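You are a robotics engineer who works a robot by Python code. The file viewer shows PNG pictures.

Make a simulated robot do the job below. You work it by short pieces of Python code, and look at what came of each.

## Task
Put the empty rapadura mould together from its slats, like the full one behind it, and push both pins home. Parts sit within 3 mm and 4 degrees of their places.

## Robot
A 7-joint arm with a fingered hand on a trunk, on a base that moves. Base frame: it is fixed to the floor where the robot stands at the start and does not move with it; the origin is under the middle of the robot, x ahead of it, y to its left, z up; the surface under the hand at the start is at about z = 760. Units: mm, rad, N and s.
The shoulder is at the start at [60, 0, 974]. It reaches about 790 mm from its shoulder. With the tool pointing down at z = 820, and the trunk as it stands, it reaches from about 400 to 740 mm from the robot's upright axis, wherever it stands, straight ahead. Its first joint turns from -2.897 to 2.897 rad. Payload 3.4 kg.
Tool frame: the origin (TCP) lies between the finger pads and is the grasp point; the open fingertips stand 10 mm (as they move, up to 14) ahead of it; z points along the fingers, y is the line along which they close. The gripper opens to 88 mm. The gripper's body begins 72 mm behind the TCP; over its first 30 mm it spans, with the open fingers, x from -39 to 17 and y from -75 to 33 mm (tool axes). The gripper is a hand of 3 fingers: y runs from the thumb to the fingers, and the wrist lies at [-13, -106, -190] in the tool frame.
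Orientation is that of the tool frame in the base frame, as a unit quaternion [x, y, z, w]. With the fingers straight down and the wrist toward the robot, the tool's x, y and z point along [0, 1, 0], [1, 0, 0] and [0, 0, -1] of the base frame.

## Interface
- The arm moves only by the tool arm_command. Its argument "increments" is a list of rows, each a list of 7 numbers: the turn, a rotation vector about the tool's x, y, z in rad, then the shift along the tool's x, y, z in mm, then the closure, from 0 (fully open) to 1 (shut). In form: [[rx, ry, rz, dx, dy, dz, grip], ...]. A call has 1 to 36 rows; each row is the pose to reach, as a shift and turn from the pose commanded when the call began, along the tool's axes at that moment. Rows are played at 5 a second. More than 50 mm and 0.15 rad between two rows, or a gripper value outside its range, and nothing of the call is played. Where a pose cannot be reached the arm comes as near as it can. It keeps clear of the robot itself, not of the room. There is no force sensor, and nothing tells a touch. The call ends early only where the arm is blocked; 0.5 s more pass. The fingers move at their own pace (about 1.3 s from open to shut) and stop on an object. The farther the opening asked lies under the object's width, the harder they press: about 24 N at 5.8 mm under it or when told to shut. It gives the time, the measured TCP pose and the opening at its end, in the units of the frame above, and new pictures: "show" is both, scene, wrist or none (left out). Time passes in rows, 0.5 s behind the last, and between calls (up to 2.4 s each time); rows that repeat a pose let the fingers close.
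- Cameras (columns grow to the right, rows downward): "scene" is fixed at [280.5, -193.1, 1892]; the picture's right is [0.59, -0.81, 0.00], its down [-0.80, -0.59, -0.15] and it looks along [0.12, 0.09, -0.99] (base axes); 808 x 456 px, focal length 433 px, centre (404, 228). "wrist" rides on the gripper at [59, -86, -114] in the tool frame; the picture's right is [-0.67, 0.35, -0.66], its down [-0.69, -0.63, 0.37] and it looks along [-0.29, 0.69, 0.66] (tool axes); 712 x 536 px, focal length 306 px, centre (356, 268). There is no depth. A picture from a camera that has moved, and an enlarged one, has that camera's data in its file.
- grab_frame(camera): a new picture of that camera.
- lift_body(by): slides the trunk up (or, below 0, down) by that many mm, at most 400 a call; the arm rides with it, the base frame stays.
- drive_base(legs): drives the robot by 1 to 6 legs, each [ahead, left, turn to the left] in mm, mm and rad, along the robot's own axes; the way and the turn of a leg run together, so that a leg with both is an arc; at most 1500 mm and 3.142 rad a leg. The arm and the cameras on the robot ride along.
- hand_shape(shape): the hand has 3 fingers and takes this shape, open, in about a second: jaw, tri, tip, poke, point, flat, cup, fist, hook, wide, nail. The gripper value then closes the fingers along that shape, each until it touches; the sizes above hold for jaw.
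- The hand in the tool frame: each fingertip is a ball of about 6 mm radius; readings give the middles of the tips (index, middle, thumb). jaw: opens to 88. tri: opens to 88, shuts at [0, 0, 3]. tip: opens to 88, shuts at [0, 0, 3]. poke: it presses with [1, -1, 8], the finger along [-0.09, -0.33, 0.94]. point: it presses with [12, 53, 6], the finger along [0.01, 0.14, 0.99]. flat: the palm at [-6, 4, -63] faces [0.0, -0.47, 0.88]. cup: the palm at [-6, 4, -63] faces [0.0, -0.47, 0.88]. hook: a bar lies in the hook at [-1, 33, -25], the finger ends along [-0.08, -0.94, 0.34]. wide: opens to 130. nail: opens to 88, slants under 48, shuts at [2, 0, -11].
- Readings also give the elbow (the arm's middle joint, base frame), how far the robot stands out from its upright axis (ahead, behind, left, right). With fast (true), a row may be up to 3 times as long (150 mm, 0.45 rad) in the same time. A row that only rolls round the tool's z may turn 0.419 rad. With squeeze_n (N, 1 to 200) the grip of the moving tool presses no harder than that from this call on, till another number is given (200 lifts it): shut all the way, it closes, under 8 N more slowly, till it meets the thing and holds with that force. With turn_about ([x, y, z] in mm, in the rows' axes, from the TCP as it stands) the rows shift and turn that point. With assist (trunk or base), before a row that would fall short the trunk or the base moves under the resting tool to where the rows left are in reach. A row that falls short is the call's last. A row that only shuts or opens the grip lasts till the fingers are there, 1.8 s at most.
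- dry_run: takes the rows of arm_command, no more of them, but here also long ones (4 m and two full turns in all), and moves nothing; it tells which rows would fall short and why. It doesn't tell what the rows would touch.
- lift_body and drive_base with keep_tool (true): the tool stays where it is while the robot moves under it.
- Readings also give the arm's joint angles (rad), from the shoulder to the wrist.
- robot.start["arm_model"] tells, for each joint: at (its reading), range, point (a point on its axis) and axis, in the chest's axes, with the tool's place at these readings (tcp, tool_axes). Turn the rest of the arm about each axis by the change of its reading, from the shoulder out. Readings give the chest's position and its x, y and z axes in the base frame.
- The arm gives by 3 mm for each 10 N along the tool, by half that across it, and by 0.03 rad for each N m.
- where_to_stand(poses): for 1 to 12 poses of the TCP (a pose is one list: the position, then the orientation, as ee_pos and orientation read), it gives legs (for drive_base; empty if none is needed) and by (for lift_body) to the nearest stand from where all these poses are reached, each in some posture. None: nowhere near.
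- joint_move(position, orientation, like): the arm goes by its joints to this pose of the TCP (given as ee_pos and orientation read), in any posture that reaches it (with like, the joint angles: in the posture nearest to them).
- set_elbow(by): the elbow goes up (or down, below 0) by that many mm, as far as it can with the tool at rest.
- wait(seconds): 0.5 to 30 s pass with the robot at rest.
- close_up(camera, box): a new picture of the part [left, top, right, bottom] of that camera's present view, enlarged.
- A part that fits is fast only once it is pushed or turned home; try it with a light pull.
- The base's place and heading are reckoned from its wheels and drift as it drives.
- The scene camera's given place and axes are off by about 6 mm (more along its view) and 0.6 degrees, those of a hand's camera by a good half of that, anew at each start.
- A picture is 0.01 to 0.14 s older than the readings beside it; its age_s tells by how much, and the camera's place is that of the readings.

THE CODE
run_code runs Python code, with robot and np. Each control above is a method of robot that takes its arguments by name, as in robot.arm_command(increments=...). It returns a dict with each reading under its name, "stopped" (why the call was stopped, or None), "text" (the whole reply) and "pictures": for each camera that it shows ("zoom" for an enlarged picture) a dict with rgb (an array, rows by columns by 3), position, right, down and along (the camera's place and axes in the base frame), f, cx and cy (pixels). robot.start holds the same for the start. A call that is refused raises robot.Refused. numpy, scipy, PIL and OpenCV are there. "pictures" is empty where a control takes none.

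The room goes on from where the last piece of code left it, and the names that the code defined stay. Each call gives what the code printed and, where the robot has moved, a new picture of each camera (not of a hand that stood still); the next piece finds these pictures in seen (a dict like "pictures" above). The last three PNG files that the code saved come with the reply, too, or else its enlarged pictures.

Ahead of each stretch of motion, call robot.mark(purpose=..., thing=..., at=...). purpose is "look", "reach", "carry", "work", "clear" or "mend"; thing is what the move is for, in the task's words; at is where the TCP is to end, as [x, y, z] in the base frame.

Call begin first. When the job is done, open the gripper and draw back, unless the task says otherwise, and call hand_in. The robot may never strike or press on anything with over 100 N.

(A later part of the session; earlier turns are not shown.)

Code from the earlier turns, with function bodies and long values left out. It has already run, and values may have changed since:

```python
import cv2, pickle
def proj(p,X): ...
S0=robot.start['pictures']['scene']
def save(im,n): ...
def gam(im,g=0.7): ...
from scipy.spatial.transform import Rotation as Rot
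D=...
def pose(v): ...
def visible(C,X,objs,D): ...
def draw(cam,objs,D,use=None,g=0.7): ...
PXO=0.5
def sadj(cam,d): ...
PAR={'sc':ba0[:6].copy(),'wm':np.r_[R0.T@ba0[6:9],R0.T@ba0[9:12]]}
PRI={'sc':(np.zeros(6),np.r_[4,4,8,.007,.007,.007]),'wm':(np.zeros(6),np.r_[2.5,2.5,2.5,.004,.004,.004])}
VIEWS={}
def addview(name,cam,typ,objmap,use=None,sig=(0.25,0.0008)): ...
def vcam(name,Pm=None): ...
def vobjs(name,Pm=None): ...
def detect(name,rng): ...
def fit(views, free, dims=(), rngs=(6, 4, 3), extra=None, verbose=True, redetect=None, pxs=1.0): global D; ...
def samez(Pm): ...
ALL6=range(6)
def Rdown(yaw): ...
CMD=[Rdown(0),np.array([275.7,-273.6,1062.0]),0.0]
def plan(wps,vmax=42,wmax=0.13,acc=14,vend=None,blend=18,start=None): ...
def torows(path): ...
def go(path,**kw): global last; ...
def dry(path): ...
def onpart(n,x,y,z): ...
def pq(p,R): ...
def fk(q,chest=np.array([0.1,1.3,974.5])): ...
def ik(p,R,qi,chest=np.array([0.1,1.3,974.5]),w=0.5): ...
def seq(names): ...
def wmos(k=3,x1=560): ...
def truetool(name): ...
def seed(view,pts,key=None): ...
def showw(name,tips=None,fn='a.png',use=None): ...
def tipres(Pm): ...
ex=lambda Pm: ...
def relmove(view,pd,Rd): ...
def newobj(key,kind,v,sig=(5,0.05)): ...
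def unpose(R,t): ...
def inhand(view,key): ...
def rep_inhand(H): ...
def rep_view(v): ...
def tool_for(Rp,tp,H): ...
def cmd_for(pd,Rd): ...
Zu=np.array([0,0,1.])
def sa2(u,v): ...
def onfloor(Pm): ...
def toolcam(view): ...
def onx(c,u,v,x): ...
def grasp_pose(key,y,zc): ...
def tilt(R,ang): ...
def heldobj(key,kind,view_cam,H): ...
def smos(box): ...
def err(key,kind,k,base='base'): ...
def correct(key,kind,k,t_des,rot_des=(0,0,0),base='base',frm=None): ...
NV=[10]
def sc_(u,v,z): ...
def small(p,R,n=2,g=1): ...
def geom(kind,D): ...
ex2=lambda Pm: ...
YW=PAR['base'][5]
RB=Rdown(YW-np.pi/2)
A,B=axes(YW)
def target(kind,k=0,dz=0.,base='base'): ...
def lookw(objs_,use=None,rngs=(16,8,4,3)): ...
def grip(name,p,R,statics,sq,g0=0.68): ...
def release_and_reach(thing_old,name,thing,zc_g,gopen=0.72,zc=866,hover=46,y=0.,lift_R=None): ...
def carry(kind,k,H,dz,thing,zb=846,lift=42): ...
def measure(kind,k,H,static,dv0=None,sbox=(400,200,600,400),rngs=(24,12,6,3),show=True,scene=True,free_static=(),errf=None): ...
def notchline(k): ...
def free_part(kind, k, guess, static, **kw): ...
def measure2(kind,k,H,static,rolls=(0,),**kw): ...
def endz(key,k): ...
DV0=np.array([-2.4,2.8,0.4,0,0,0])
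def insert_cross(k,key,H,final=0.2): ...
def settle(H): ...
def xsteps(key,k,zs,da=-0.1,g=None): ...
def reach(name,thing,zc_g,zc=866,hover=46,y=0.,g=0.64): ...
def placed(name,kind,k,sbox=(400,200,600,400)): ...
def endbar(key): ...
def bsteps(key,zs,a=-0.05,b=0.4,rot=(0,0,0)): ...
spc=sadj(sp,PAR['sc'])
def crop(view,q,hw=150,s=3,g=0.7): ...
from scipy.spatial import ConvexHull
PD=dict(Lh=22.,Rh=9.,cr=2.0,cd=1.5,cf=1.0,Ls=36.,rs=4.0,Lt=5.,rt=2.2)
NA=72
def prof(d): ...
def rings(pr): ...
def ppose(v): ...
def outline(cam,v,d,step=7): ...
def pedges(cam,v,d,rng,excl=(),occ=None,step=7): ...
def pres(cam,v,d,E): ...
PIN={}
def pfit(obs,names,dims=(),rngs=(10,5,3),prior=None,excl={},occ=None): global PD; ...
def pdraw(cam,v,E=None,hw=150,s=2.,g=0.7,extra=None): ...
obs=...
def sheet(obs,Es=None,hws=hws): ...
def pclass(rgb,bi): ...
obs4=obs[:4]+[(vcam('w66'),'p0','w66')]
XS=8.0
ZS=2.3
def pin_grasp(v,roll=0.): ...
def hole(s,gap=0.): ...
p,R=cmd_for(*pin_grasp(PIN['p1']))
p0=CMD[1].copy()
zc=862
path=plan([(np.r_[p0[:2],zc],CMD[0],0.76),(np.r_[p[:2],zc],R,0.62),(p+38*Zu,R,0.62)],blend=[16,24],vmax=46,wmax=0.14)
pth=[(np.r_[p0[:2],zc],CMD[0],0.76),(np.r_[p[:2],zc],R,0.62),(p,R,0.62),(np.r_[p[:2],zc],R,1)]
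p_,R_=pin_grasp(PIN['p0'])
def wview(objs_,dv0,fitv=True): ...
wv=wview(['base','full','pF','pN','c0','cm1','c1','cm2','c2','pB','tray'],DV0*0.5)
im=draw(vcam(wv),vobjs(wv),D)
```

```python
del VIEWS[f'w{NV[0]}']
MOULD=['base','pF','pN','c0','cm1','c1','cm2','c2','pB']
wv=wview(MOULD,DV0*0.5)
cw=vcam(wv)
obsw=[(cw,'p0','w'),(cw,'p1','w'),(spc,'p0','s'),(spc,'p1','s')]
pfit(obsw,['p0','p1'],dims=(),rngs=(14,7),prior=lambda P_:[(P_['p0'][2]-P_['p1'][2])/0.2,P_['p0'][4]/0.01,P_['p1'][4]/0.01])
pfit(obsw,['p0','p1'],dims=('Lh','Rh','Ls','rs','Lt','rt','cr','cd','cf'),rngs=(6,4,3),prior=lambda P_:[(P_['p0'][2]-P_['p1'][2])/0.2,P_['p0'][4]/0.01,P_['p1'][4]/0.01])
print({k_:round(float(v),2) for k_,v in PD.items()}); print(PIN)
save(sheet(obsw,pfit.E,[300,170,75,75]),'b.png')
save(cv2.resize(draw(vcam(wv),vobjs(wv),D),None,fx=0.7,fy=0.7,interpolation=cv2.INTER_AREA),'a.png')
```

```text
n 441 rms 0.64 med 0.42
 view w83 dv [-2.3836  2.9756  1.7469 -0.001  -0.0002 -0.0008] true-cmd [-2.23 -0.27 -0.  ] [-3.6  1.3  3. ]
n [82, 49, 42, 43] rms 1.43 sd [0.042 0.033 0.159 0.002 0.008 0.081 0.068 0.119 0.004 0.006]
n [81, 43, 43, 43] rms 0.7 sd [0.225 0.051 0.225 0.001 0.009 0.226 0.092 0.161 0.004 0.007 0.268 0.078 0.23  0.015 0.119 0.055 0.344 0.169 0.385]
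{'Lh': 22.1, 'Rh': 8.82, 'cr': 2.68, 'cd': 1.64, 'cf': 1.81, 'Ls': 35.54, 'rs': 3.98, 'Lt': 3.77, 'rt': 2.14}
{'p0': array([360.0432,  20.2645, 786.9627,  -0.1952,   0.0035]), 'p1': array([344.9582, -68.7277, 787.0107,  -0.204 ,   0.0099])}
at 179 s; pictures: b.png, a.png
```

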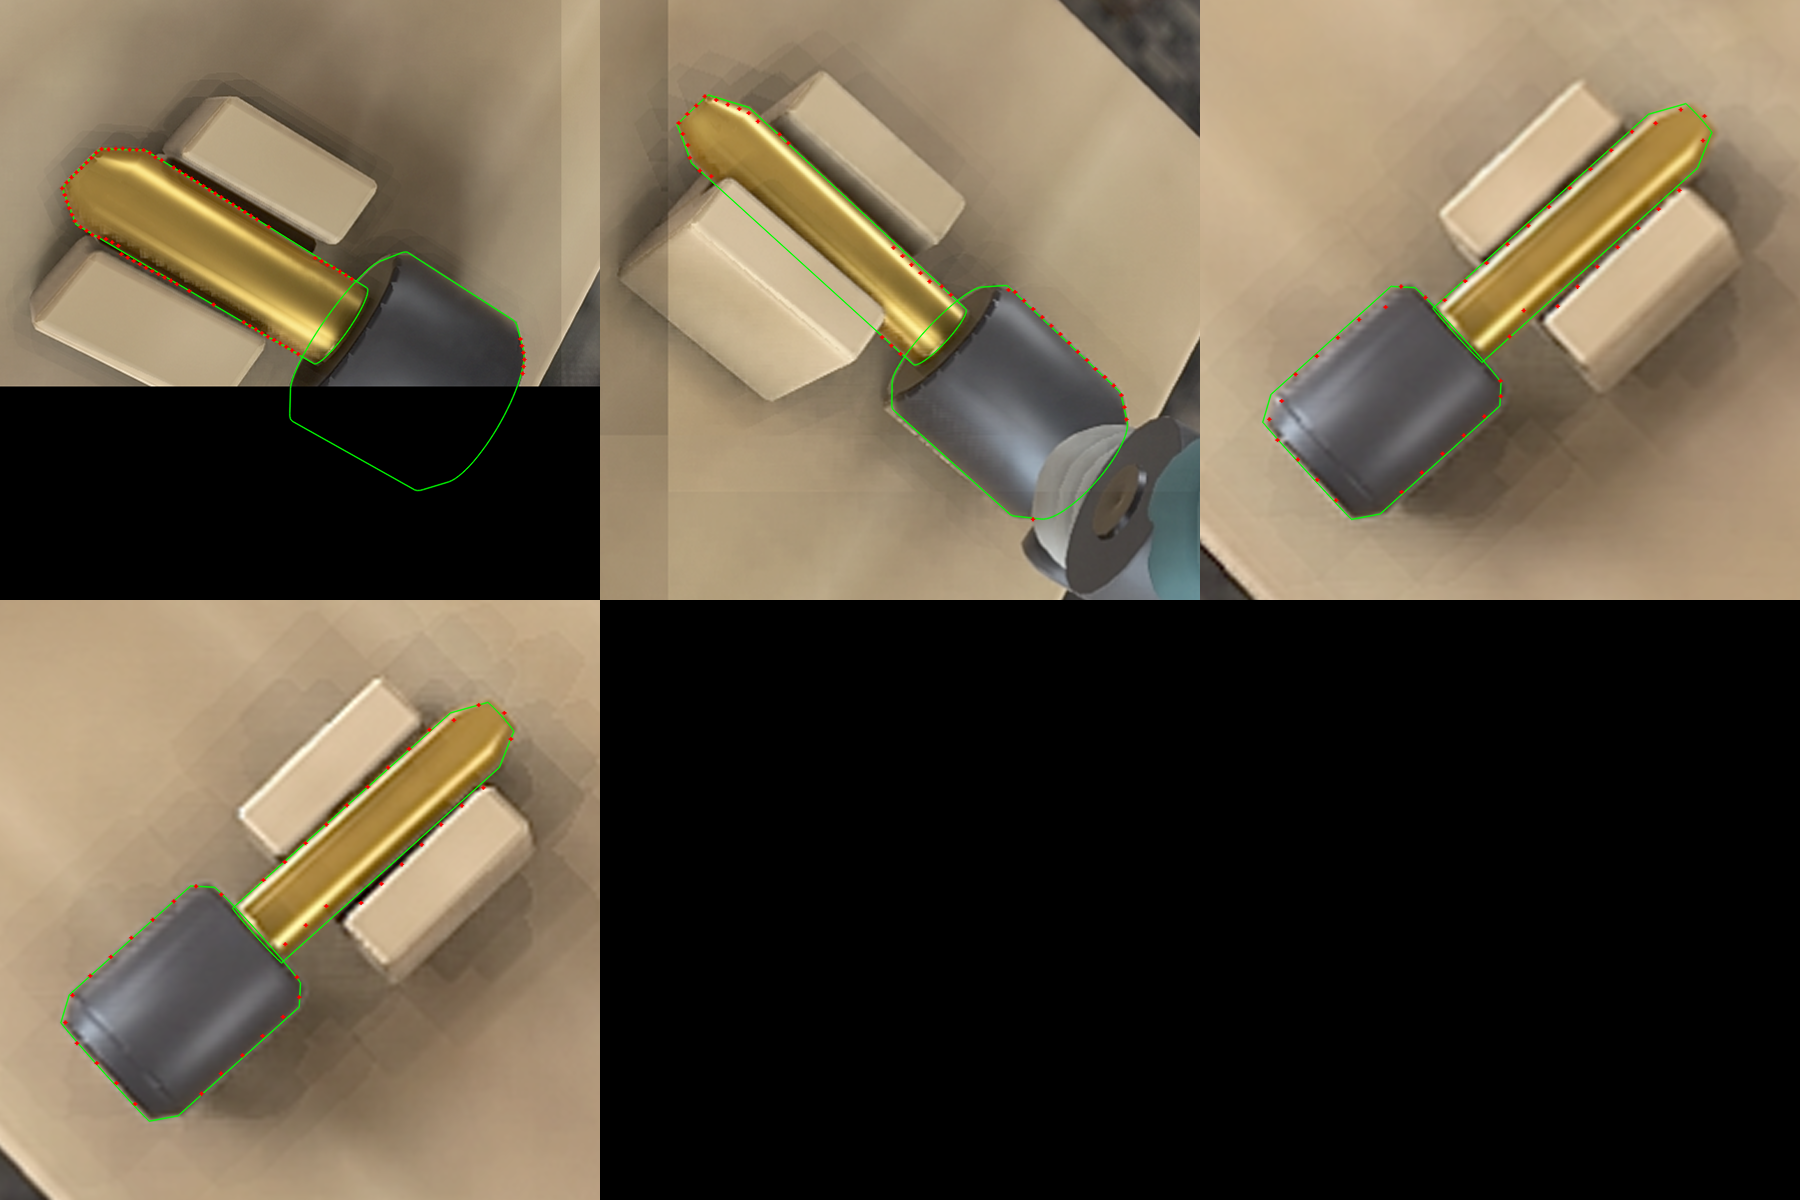

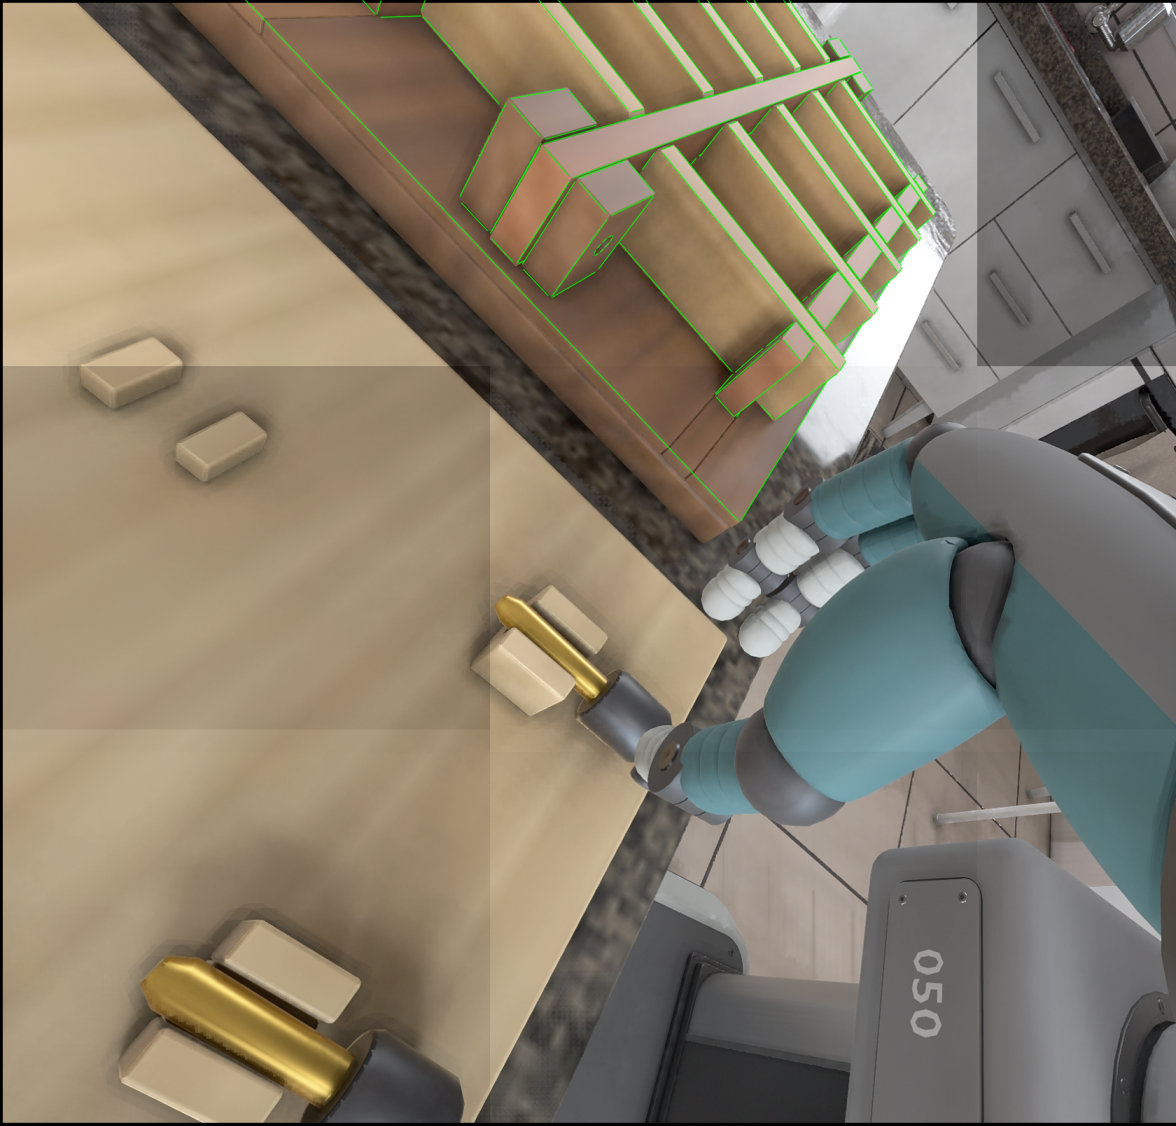

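```python
PD.update(Rh=9.0,cf=1.0,cd=1.6,cr=2.8,rs=4.0,Lt=3.9,rt=2.1,Ls=35.5,Lh=22.1)
def pclass(rgb,bi):
    r,g,b=[float(x) for x in rgb]
    return (b>r*0.8-4 and r<140 and g>0.8*r-4) if bi==0 else ((b<0.42*r and g>0.55*r) or r>235)
YS=-1.2
def pin_grasp(v,roll=0.,h=None):
    R,t=ppose(v); Rt=R@Rot.from_euler('x',roll).as_matrix()@np.diag([1,-1,-1.]); return t-Rt@np.array([XS,YS,ZS]),Rt
v=PIN['p1'].copy(); v[4]=0
p,R=relmove(wv,*pin_grasp(v)); print(p,CMD[1])
robot.mark(purpose='reach',thing='pin',at=[float(x) for x in p])
r=go(plan([(p,R,0.64,20)],acc=10)+[(p,R,1.0)],squeeze_n=10)
def pin_inhand(wv,n):
    Rt,tt=truetool(wv); R,t=ppose(PIN[n]); h=(Rt.T@(t-tt),Rt.T@R[:,0]); print(' in hand: shoulder',h[0].round(2),'axis',h[1].round(3)); return h
wv=wview(MOULD,PAR['v_'+wv]); cw=vcam(wv)
PIN['g']=PIN['p1'].copy()
pfit([(cw,'g','w')],['g'],rngs=(14,7,4,3)); print(PIN['g']-PIN['p1']); h=pin_inhand(wv,'g')
save(pdraw(cw,PIN['g'],pfit.E[0],260,2.0),'a.png')
```

```text
[339.115  -68.0125 789.3136] [337.7526 -67.8043 827.6139]
rows 5 stopped None t 181.6 pos [338.3 -70.8 789.4] meas-cmd [-0.81 -2.79  0.09] rot(mrad) [-1.8 -0.8  4.7] w 13.7
 tips [[4.8, 10.9, 3.2], [-10.0, 10.9, 4.3], [-0.2, -14.6, 1.3]] q [-0.168, 0.222, -0.044, 2.339, -0.749, 0.967, 2.456] chest [-0.5, 1.0, 974.4] base [-3.5, 1.1, 0.001]
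n 284 rms 0.67 med 0.35
 view w84 dv [-2.5116  2.5266  1.0482  0.0008  0.0022 -0.0008] true-cmd [-1.86 -0.59 -0.1 ] [0.9 2.1 3.6]
n [26] rms 0.46 sd [0.544 1.065 1.483 0.053 0.071]
[-2.0762 -6.3214 -9.644   0.0454 -0.1225]
 in hand: shoulder [ 6.83  5.23 11.81] axis [ 0.992 -0.045 -0.114]
at 182 s; pictures: scene, wrist, a.png
```

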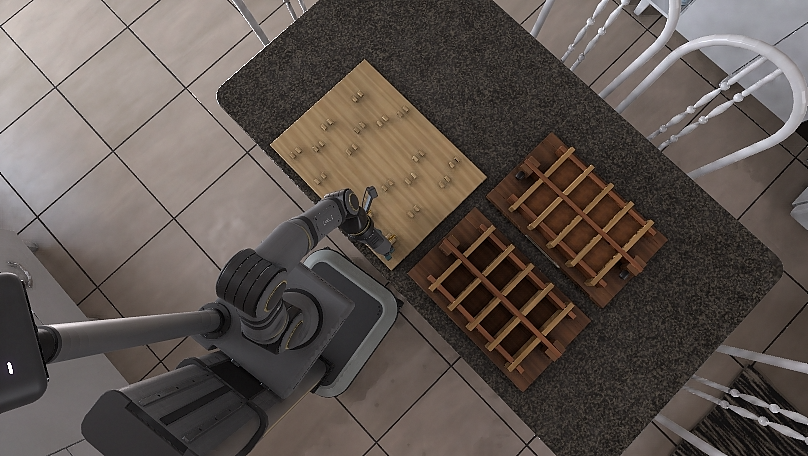

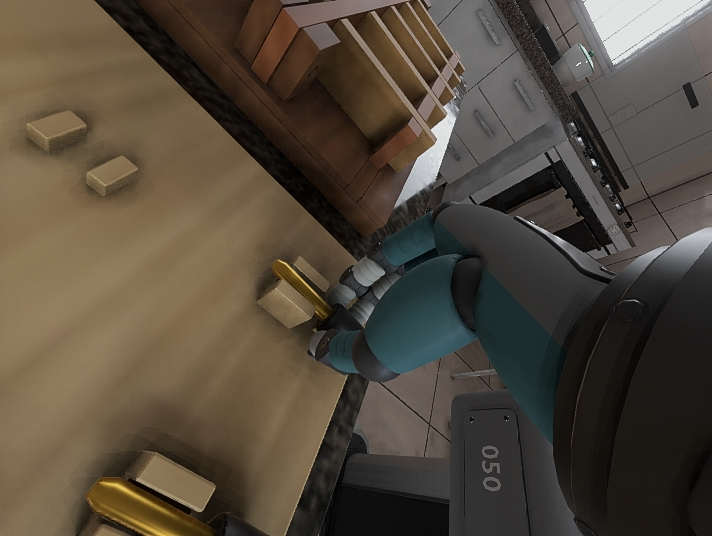

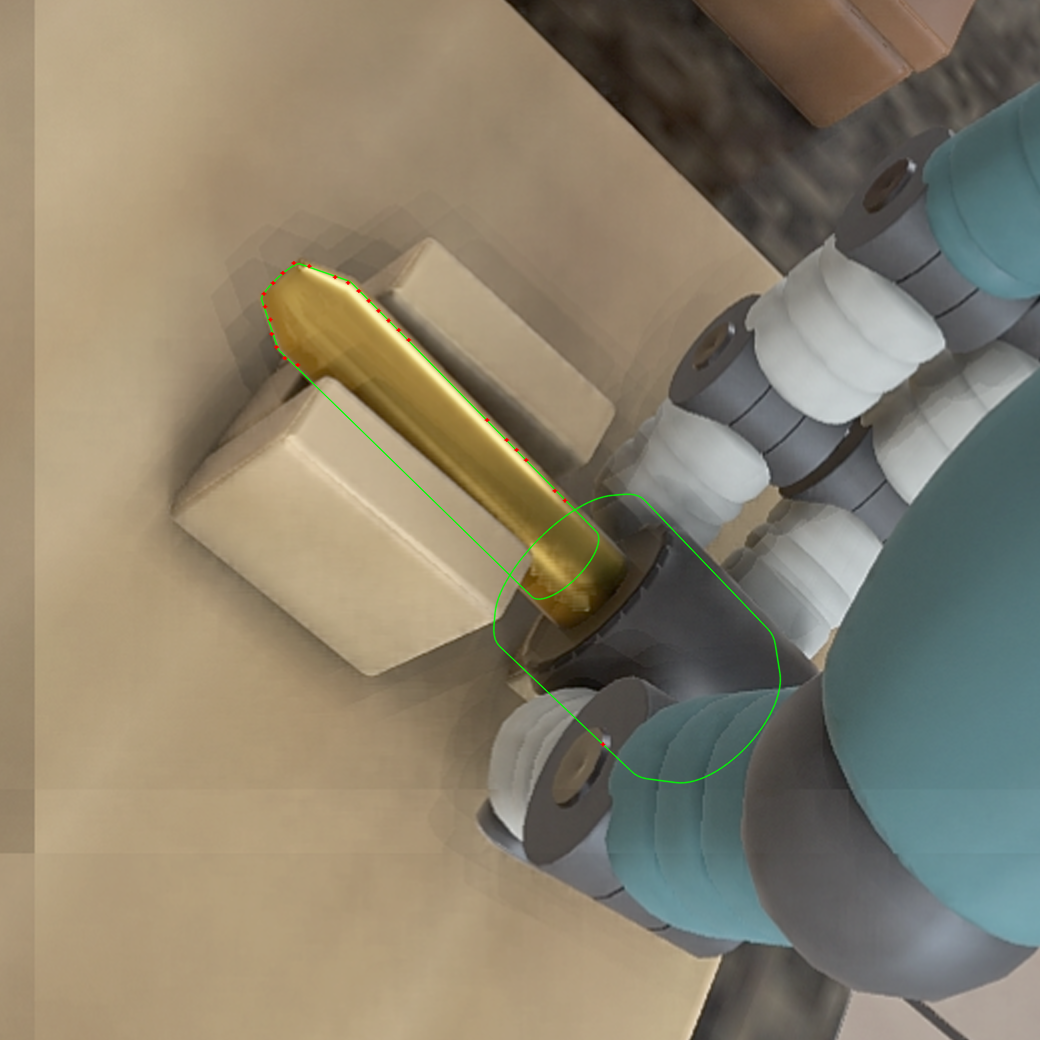

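```python
def outline(cam,v,d,step=7):
    R,t=ppose(v); out=[]; hulls=[]; front=(cam['position']-t)@R[:,0]>0
    for bi,pr in enumerate(prof(d)):
        X=rings(pr); U=proj(cam,X@R.T+t); h=ConvexHull(U).vertices; hulls.append(U[h].astype(np.float32))
        cen=U[h].mean(0); acc=step/2
        for i,j in zip(h,np.roll(h,-1)):
            if bi==1 and i<NA and j<NA and not front: continue
            L=np.linalg.norm(U[j]-U[i]); tg=(U[j]-U[i])/max(L,1e-9); nr=np.array([tg[1],-tg[0]])
            if nr@(U[i]-cen)<0: nr=-nr
            while acc<L:
                s=acc/L; out.append((bi,i,j,s,U[i]+(U[j]-U[i])*s,nr,L)); acc+=step
            acc-=L
    return [o for o in out if (front and o[0]==1) or cv2.pointPolygonTest(hulls[1-o[0]],tuple(map(float,o[4])),True)<-3],hulls
def pclass(rgb,bi):
    r,g,b=[float(x) for x in rgb]
    return (b>r*0.8-4 and r<140 and g>0.8*r-4) if bi==0 else ((b<0.42*r and g>0.55*r and r>28) or r>235)
def sview(q,hw=30):
    u,v=proj(sadj(S0,PAR['sc']),q); return sadj(smos([int(u-hw),int(v-hw),int(u+hw),int(v+hw)]),PAR['sc'])
cs=sview(PIN['p1'][:3])
PIN['g']=PIN['p1'].copy()
pfit([(cw,'g','w'),(cs,'g','s')],['g'],rngs=(8,5,3),prior=lambda P_:[(P_['g'][2]-787)/1.5,P_['g'][4]/0.05]); print(PIN['g']-PIN['p1']); h=pin_inhand(wv,'g')
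save(np.hstack([pdraw(cw,PIN['g'],pfit.E[0],200,2.0),pdraw(cs,PIN['g'],pfit.E[1],100,4.0)]),'a.png')
```

```text
n [45, 15] rms 0.76 sd [0.13  0.285 0.369 0.013 0.016]
[-0.219   0.2236 -0.6195 -0.0316 -0.017 ]
 in hand: shoulder [ 7.32 -1.6   2.81] axis [ 0.999  0.032 -0.009]
at 182 s; pictures: a.png
```

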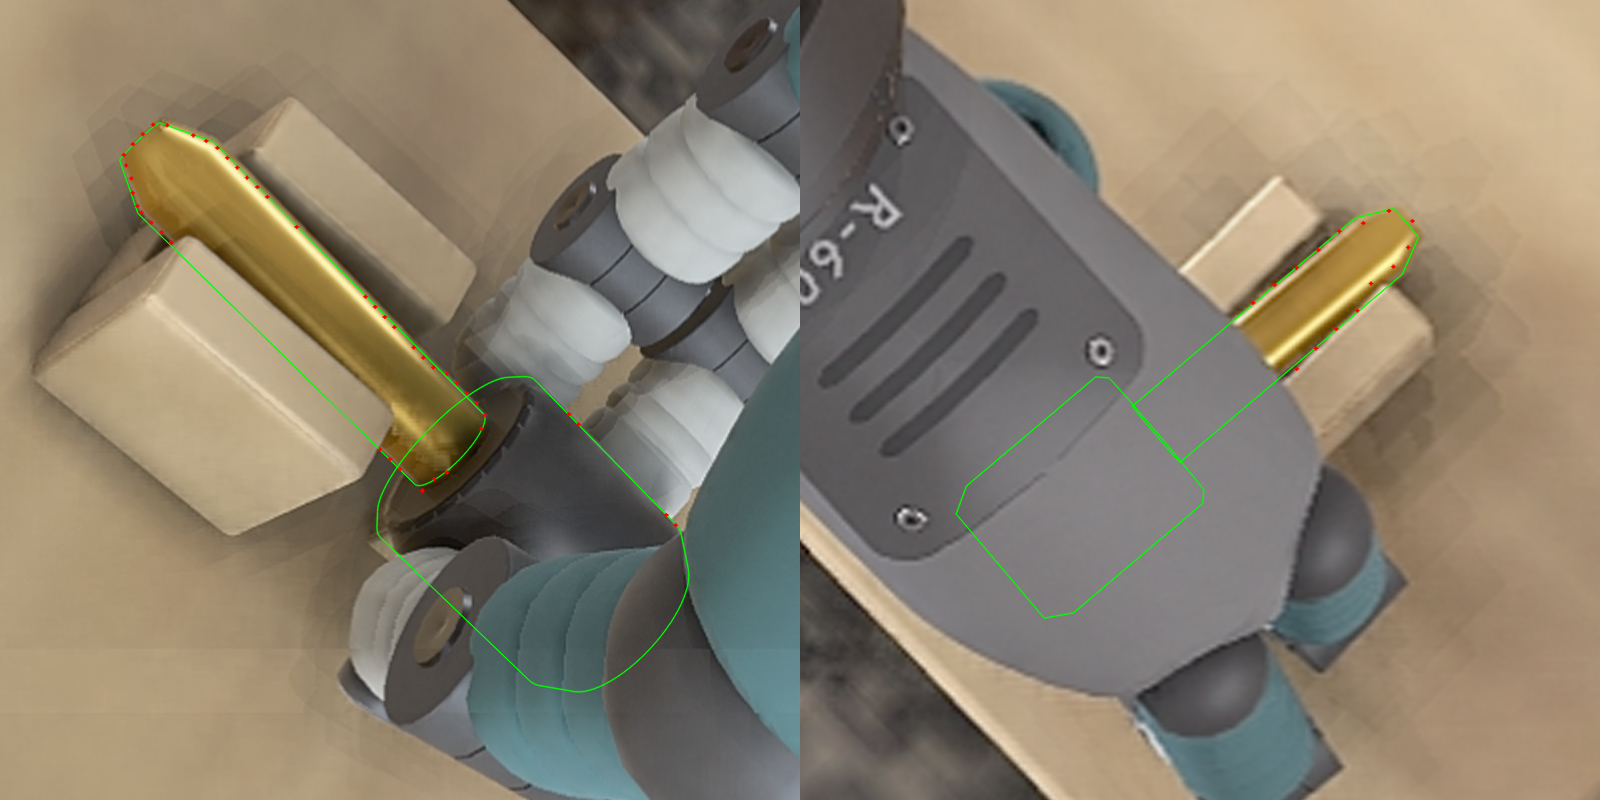

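```python
MALL=MOULD+['full']
def tool_for_pin(v,h,roll):
    """tool pose that puts the pin (in-hand h) at v, with the hand rolled about the pin's axis"""
    R,t=ppose(v); Rt0=R@Rot.from_euler('x',roll).as_matrix()@np.diag([1,-1,-1.])
    ax=np.cross(h[1],[1,0,0]); Rt=Rt0@Rot.from_rotvec(ax).as_matrix(); return t-Rt@h[0],Rt
def perr(n,s):
    Rb,tb=pose(PAR['base']); R,t=ppose(PIN[n]); h0=hole(s)[:3]
    sh=Rb.T@(t-h0); tip=Rb.T@(t+R[:,0]*PD['Ls']-h0); ax=Rb.T@R[:,0]
    print(' shoulder-home',sh.round(2),' tip-face',tip.round(2),' axis (db,dz) mrad',(ax[1:]*1000).round(0)); return sh,tip
def pmeasure(h,s,dv0,scene=True,sig=(1.0,0.06),rngs=(14,8,4,3),occ=True):
    wv=wview(MALL,dv0); cw=vcam(wv); Rt,tt=truetool(wv); t=tt+Rt@h[0]; ax=Rt@h[1]
    PIN['g']=np.r_[t,np.arctan2(ax[1],ax[0]),-np.arcsin(ax[2])]; v0=PIN['g'].copy()
    obs=[(cw,'g','w')]+([(sview(t+15*ax),'g','s')] if scene else [])
    pfit(obs,['g'],rngs=rngs,prior=lambda P_:(P_['g']-v0)/np.r_[[sig[0]]*3,[sig[1]]*2],occ=vobjs(wv) if occ else None)
    perr('g',s); h=pin_inhand(wv,'g')
    ims=[pdraw(cw,PIN['g'],pfit.E[0],250,1.8,extra=draw(cw,vobjs(wv),D))]
    if scene: ims.append(pdraw(obs[1][0],PIN['g'],pfit.E[1],112.5,4.0,extra=draw(obs[1][0],vobjs(wv),D)))
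    save(np.hstack(ims),'a.png'); pmeasure.obs=obs
    return h,wv
s=1; ROLL=-0.22
BIAS=[np.array([-1.5,-0.6,0.3]),np.array([0.002,0,0.001])]
vh=hole(s,PD['Ls']+3.5); vh[2]+=23
h1=(h[0],np.array([1,0.01,0.01]))
ph,Rh=cmd_for(*tool_for_pin(vh,h1,ROLL)); p0=CMD[1].copy()
path=plan([(p0+12*Zu,CMD[0],1,14),(p0+46*Zu,CMD[0],1),(ph+7*Zu-4*A+25*B,Rh,1),(ph,Rh,1,14)],blend=[0,20,12],acc=9,vmax=40,wmax=0.13)
print(len(path),robot.dry_run(increments=torows(path))['text'][:60])
robot.mark(purpose='carry',thing='pin',at=[float(x) for x in ph-23*Zu+34*A])
r=go(path)
h,wv=pmeasure(h,s,DV0)
```

```text
10 every row is in reach
fingertips at the last pose, as now be
rows 10 stopped None t 184.1 pos [ 372.4 -197.4  831.1] meas-cmd [-0.1  -1.05  1.65] rot(mrad) [ 1.1 -5.8  0.2] w 12.5
 tips [[5.0, 9.9, 3.6], [-10.3, 9.5, 2.5], [-0.2, -14.6, 1.3]] q [-0.031, 0.286, -0.204, 2.19, -1.045, 0.99, 2.321] chest [-0.5, 0.9, 974.4] base [-3.5, 1.1, 0.001]
n 573 rms 0.62 med 0.33
 view w85 dv [-1.9527  2.0117  0.1732  0.0011 -0.0007 -0.0015] true-cmd [-1.15  0.01  0.89] [ 4.2 -3.7  0.3]
n [61, 17] rms 0.65 sd [0.119 0.291 0.257 0.012 0.011]
 shoulder-home [-39.38   0.31  23.07]  tip-face [-3.93 -1.61 23.12]  axis (db,dz) mrad [-54.   1.]
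 in hand: shoulder [ 6.68 -1.37  3.41] axis [0.998 0.062 0.023]
at 184 s; pictures: scene, wrist, a.png
```

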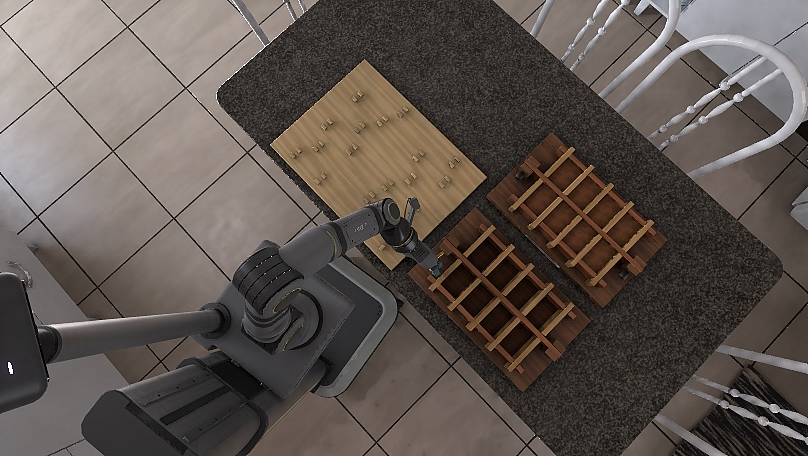

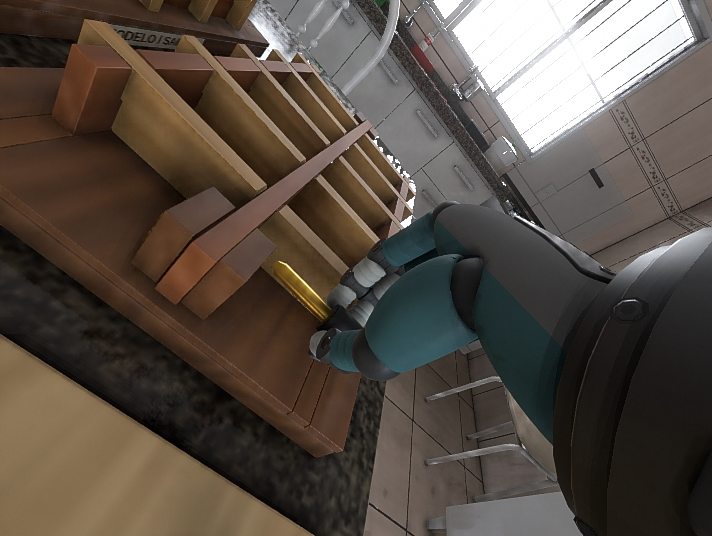

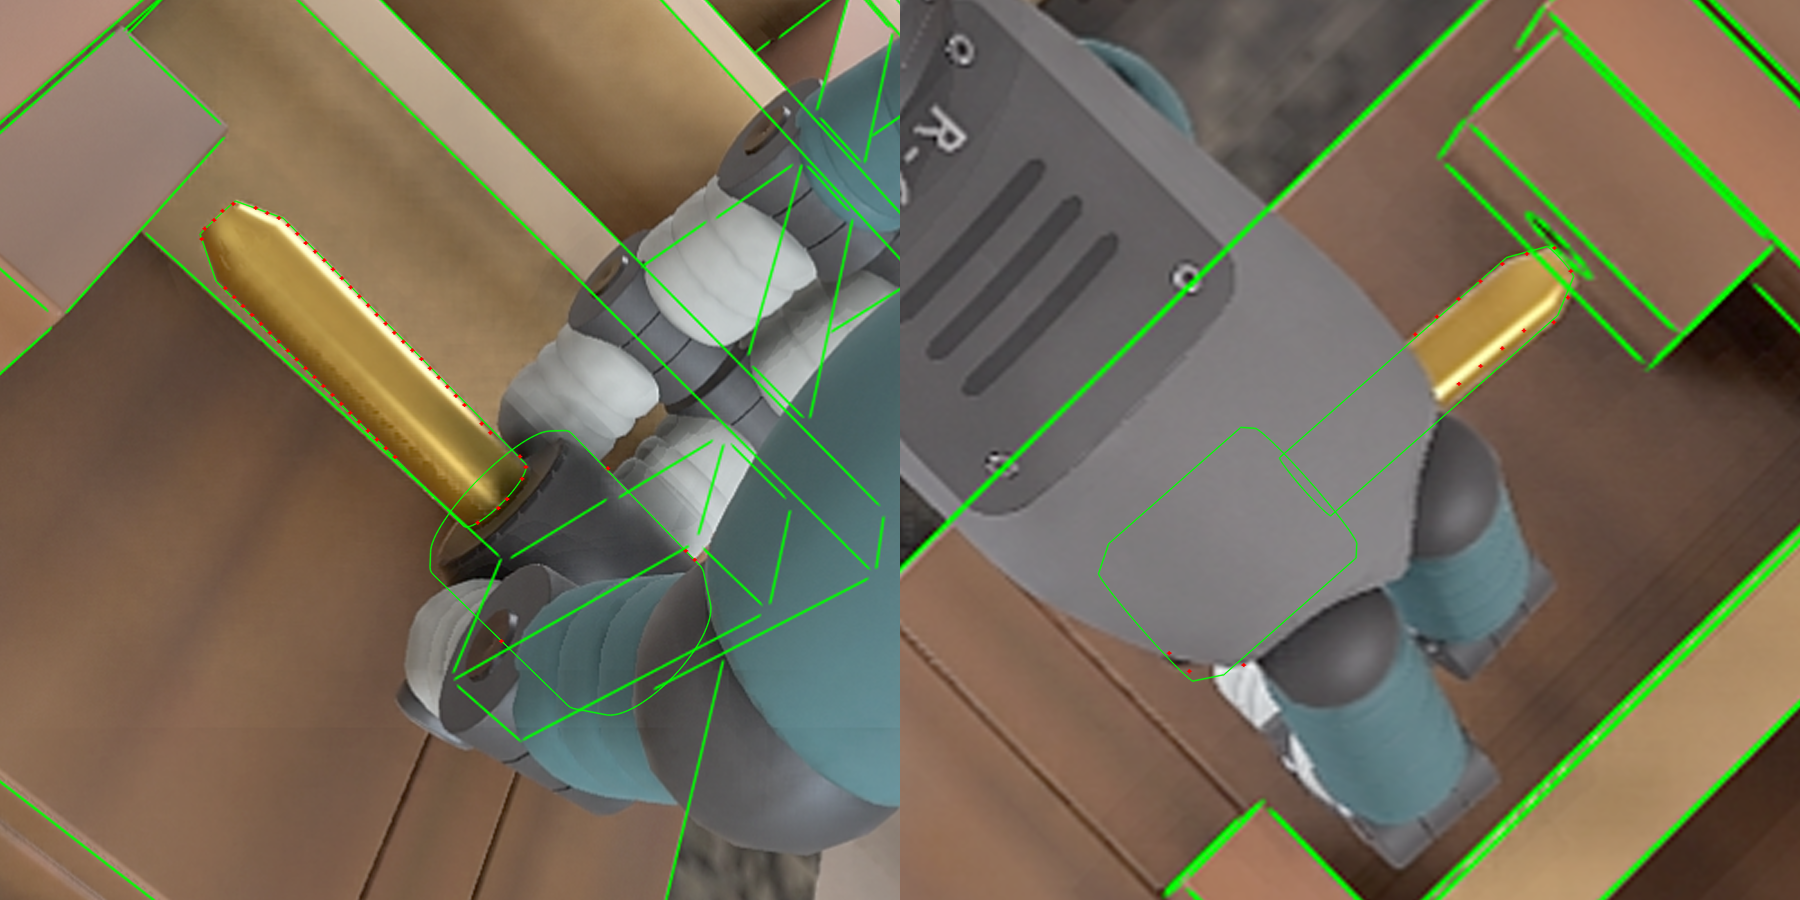

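```python
def ortho_face(view,s,a=None,hw=24,sc=12):
    Rb,tb=pose(PAR['base']); a=-(D['cg']/2+D['ct']) if a is None else a
    bs=s*180+np.arange(hw,-hw,-1/sc); zs=20.5+np.arange(hw,-hw,-1/sc); Bg,Zg=np.meshgrid(bs,zs)
    X=tb+np.stack([np.full_like(Bg,a),Bg,Zg],-1)@Rb.T; c=vcam(view); uv=(proj(c,X)-PXO).astype(np.float32)
    im=cv2.remap(gam(c['rgb'],0.5),uv[...,0],uv[...,1],cv2.INTER_CUBIC); n=int(hw*sc)
    cv2.circle(im,(n,n),int(4.58*sc),(0,255,0),1,cv2.LINE_AA); cv2.rectangle(im,(n-16*sc,int(n-19.4*sc)),(n+16*sc,int(n+19.4*sc)),(0,255,0),1)
    cv2.putText(im,view,(10,20),0,0.6,(255,255,0),1); return im
L={1:[],-1:[]}
for n,V in VIEWS.items():
    if V['typ']!='w' or 'base' not in V['objs']: continue
    c=vcam(n); hh,ww=c['rgb'].shape[:2]
    for s_ in (1,-1):
        q=hole(s_)[:3]; d=c['position']-q; u,v_=proj(c,q)
        if d@A>25 or -d@c['along']<30 or not(20<u<ww-20 and 20<v_<hh-20) or V['mask'][int(v_),int(u)]: continue
        if not visible(c['position'],(q-0.3*A)[None],vobjs(n),D)[0]: continue
        L[s_].append((float(-d@A/np.linalg.norm(d)**2),n))
for s_ in L: L[s_].sort(reverse=True); print(L[s_][:6])
save(np.vstack([np.hstack([ortho_face(n,s_) for _,n in L[s_][:3]]) for s_ in (1,-1)]),'a.png')
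```

```text
[(0.0011613074220301824, 'w0'), (0.000777139482303163, 'w84'), (0.0007270948183242459, 'w83')]
[(0.0007864051747220883, 'w0'), (0.0006779212202449404, 'w75'), (0.0006756789522472738, 'w76')]
at 184 s; pictures: a.png
```

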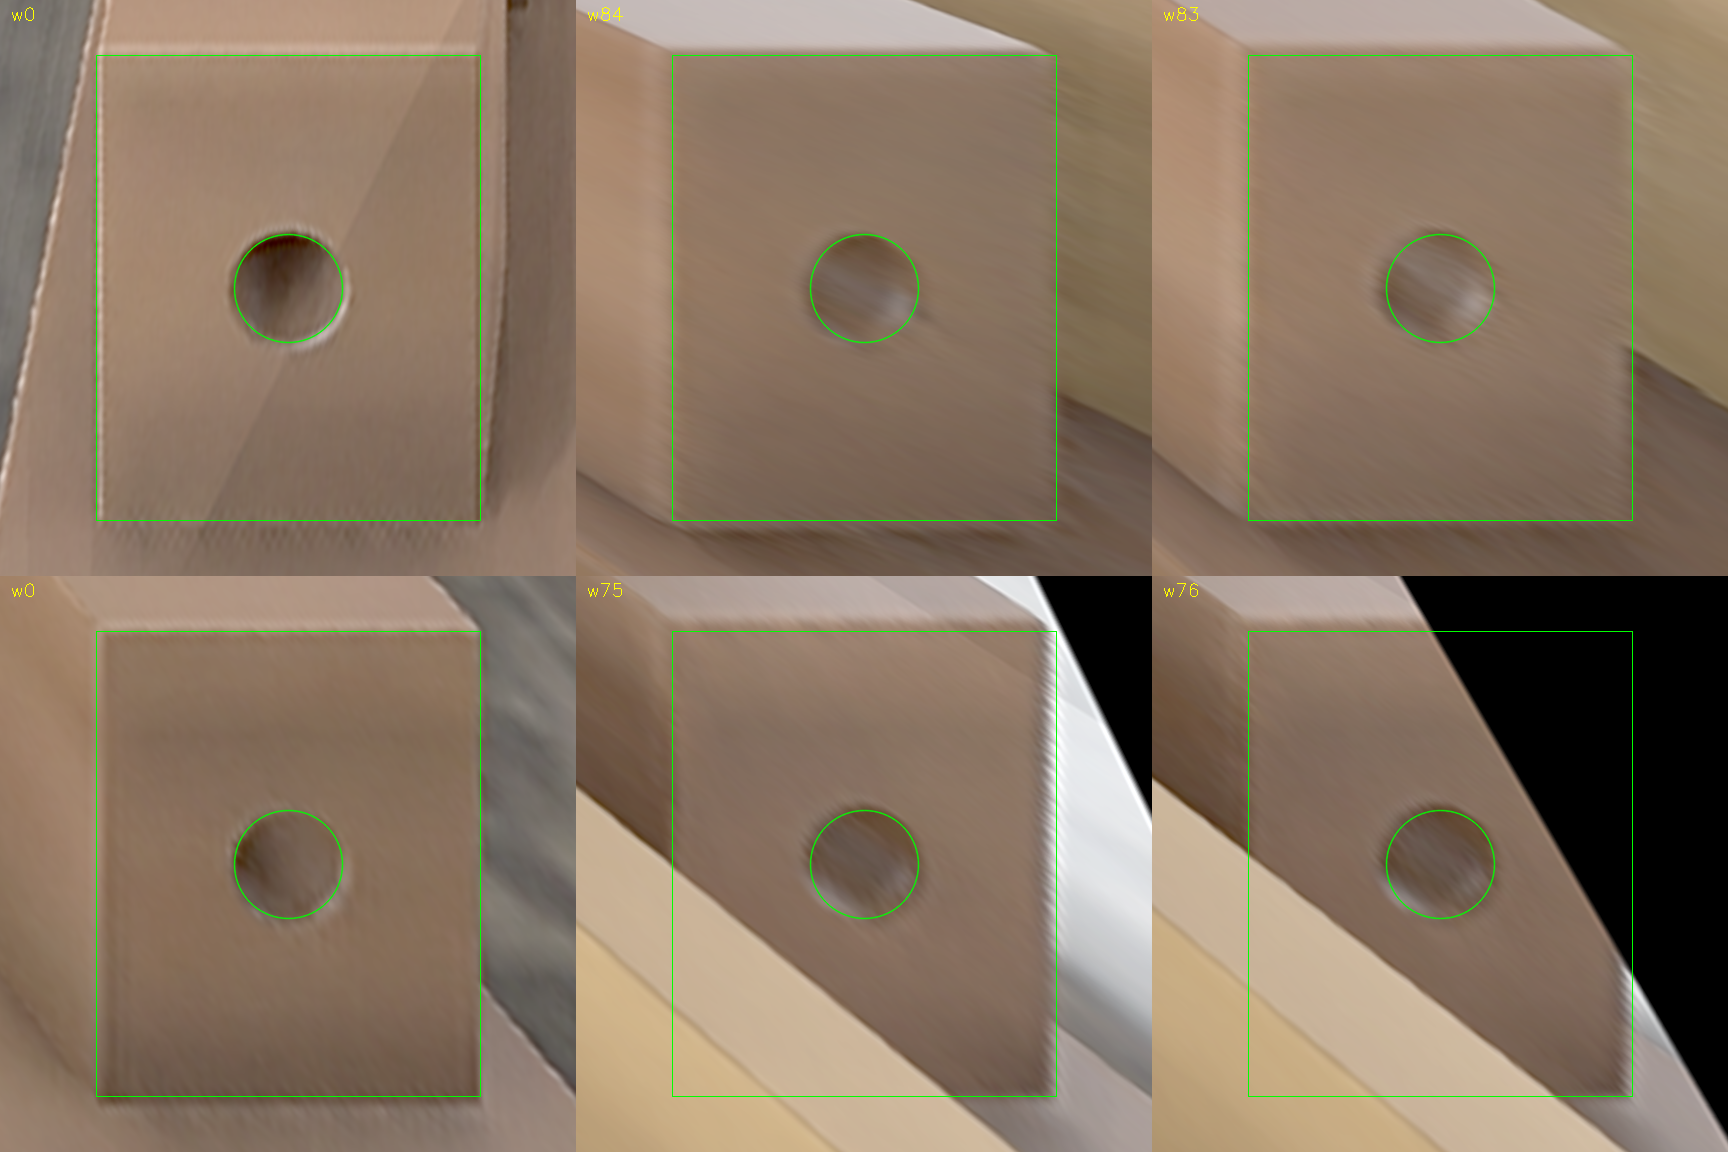

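```python
def pcorrect(n,s,gap,db=0.,dz=0.,frac=1.0):
    """command that brings the held pin's shoulder to gap mm before home, on the hole's axis"""
    Rp,tp=ppose(PIN[n]); vd=hole(s,gap); vd[:3]+=db*B+dz*Zu; Rd,td=ppose(vd)
    dR=Rot.from_rotvec(frac*np.cross(Rp[:,0],Rd[:,0])).as_matrix(); return td+dR@(CMD[1]-tp),dR@CMD[0],1.0
G0=PD['Ls']+2.5
st=[pcorrect('g',s,G0+0.7,0.1,21.5,0.6),pcorrect('g',s,G0,0.1,17),pcorrect('g',s,G0,0.1,10),pcorrect('g',s,G0,0.1,3.5),pcorrect('g',s,G0,0.1,0.1)]
r=go(st)
h,wv=pmeasure(h,s,PAR['v_'+wv])
```

```text
rows 5 stopped None t 185.4 pos [ 375.5 -198.   806.7] meas-cmd [ 1.69 -0.91  0.22] rot(mrad) [-0.9 -7.3 -3.4] w 12.5
 tips [[5.0, 9.9, 3.6], [-10.3, 9.5, 2.5], [-0.2, -14.6, 1.3]] q [-0.037, 0.347, -0.211, 2.215, -1.119, 0.916, 2.391] chest [-0.4, 0.9, 974.4] base [-3.5, 1.1, 0.001]
n 504 rms 0.59 med 0.39
 view w86 dv [-2.7996  3.1796  1.2996  0.0002  0.0001 -0.002 ] true-cmd [-0.5   0.03  0.77] [ 1.  -4.5 -3.2]
n [39, 15] rms 0.84 sd [0.117 0.232 0.213 0.01  0.009]
 shoulder-home [-38.82   0.81  -0.24]  tip-face [-3.34  0.11 -1.29]  axis (db,dz) mrad [-20. -30.]
 in hand: shoulder [ 5.26 -2.04  3.47] axis [0.996 0.071 0.057]
at 185 s; pictures: scene, wrist, a.png
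```

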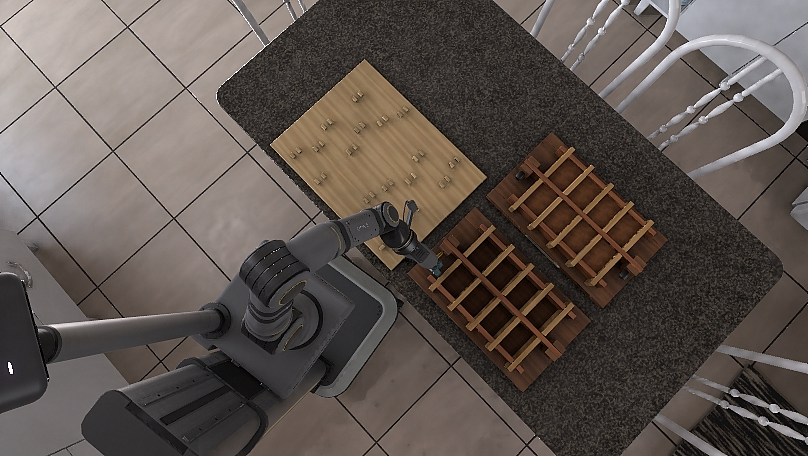

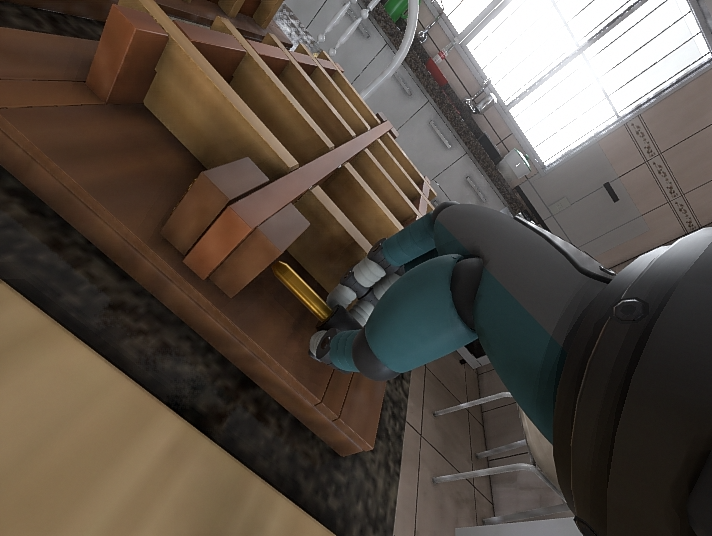

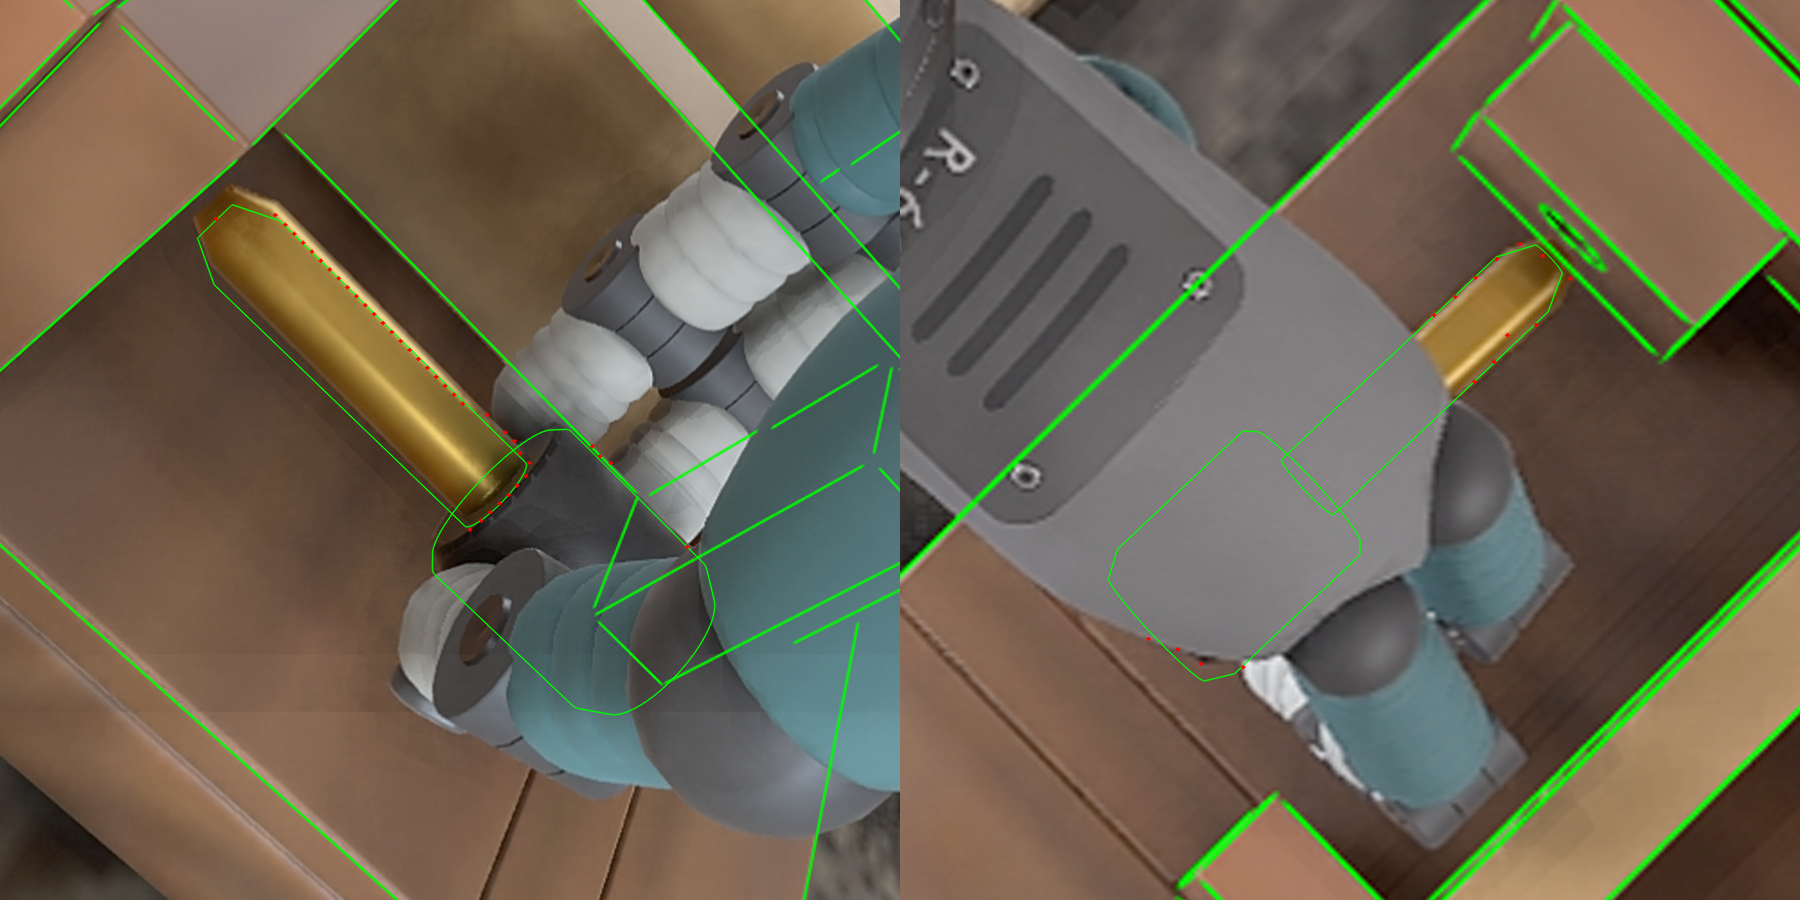

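```python
def pclass(rgb,bi):
    r,g,b=[float(x) for x in rgb]
    return (b>r*0.8-4 and r<140 and g>0.8*r-4) if bi==0 else (g-0.5*(r+b)>1.5 and b<0.8*r)
def prefit(h,s,wv,rngs=(8,5,3),sig=(0.7,0.05),obs=None):
    obs=obs or pmeasure.obs; cw=obs[0][0]; Rt,tt=truetool(wv); t=tt+Rt@h[0]; ax=Rt@h[1]
    PIN['g']=np.r_[t,np.arctan2(ax[1],ax[0]),-np.arcsin(ax[2])]; v0=PIN['g'].copy()
    pfit(obs,['g'],rngs=rngs,prior=lambda P_:(P_['g']-v0)/np.r_[[sig[0]]*3,[sig[1]]*2],occ=vobjs(wv))
    perr('g',s); h=pin_inhand(wv,'g')
    ims=[pdraw(cw,PIN['g'],pfit.E[0],250,1.8,extra=draw(cw,vobjs(wv),D))]
    if len(obs)>1: ims.append(pdraw(obs[1][0],PIN['g'],pfit.E[1],112.5,4.0,extra=draw(obs[1][0],vobjs(wv),D)))
    save(np.hstack(ims),'a.png'); return h
_pe=pedges
def pedges(cam,v,d,rng,excl=(),occ=None,step=7):
    E=_pe(cam,v,d,rng,excl,occ,step)
    if E is None or not SHAFT_ONLY: return E
    m=E[0]==1; return [e[m] for e in E] if m.any() else None
SHAFT_ONLY=True
h85=(np.array([6.68,-1.37,3.41]),np.array([0.998,0.062,0.023]))
h=prefit(h85,s,wv)
```

```text
n [43, 12] rms 0.73 sd [0.163 0.376 0.326 0.016 0.014]
 shoulder-home [-37.43   0.26   0.06]  tip-face [-1.93  0.29  0.11]  axis (db,dz) mrad [1. 1.]
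 in hand: shoulder [ 6.61 -1.36  3.34] axis [0.998 0.057 0.023]
at 185 s; pictures: a.png
```

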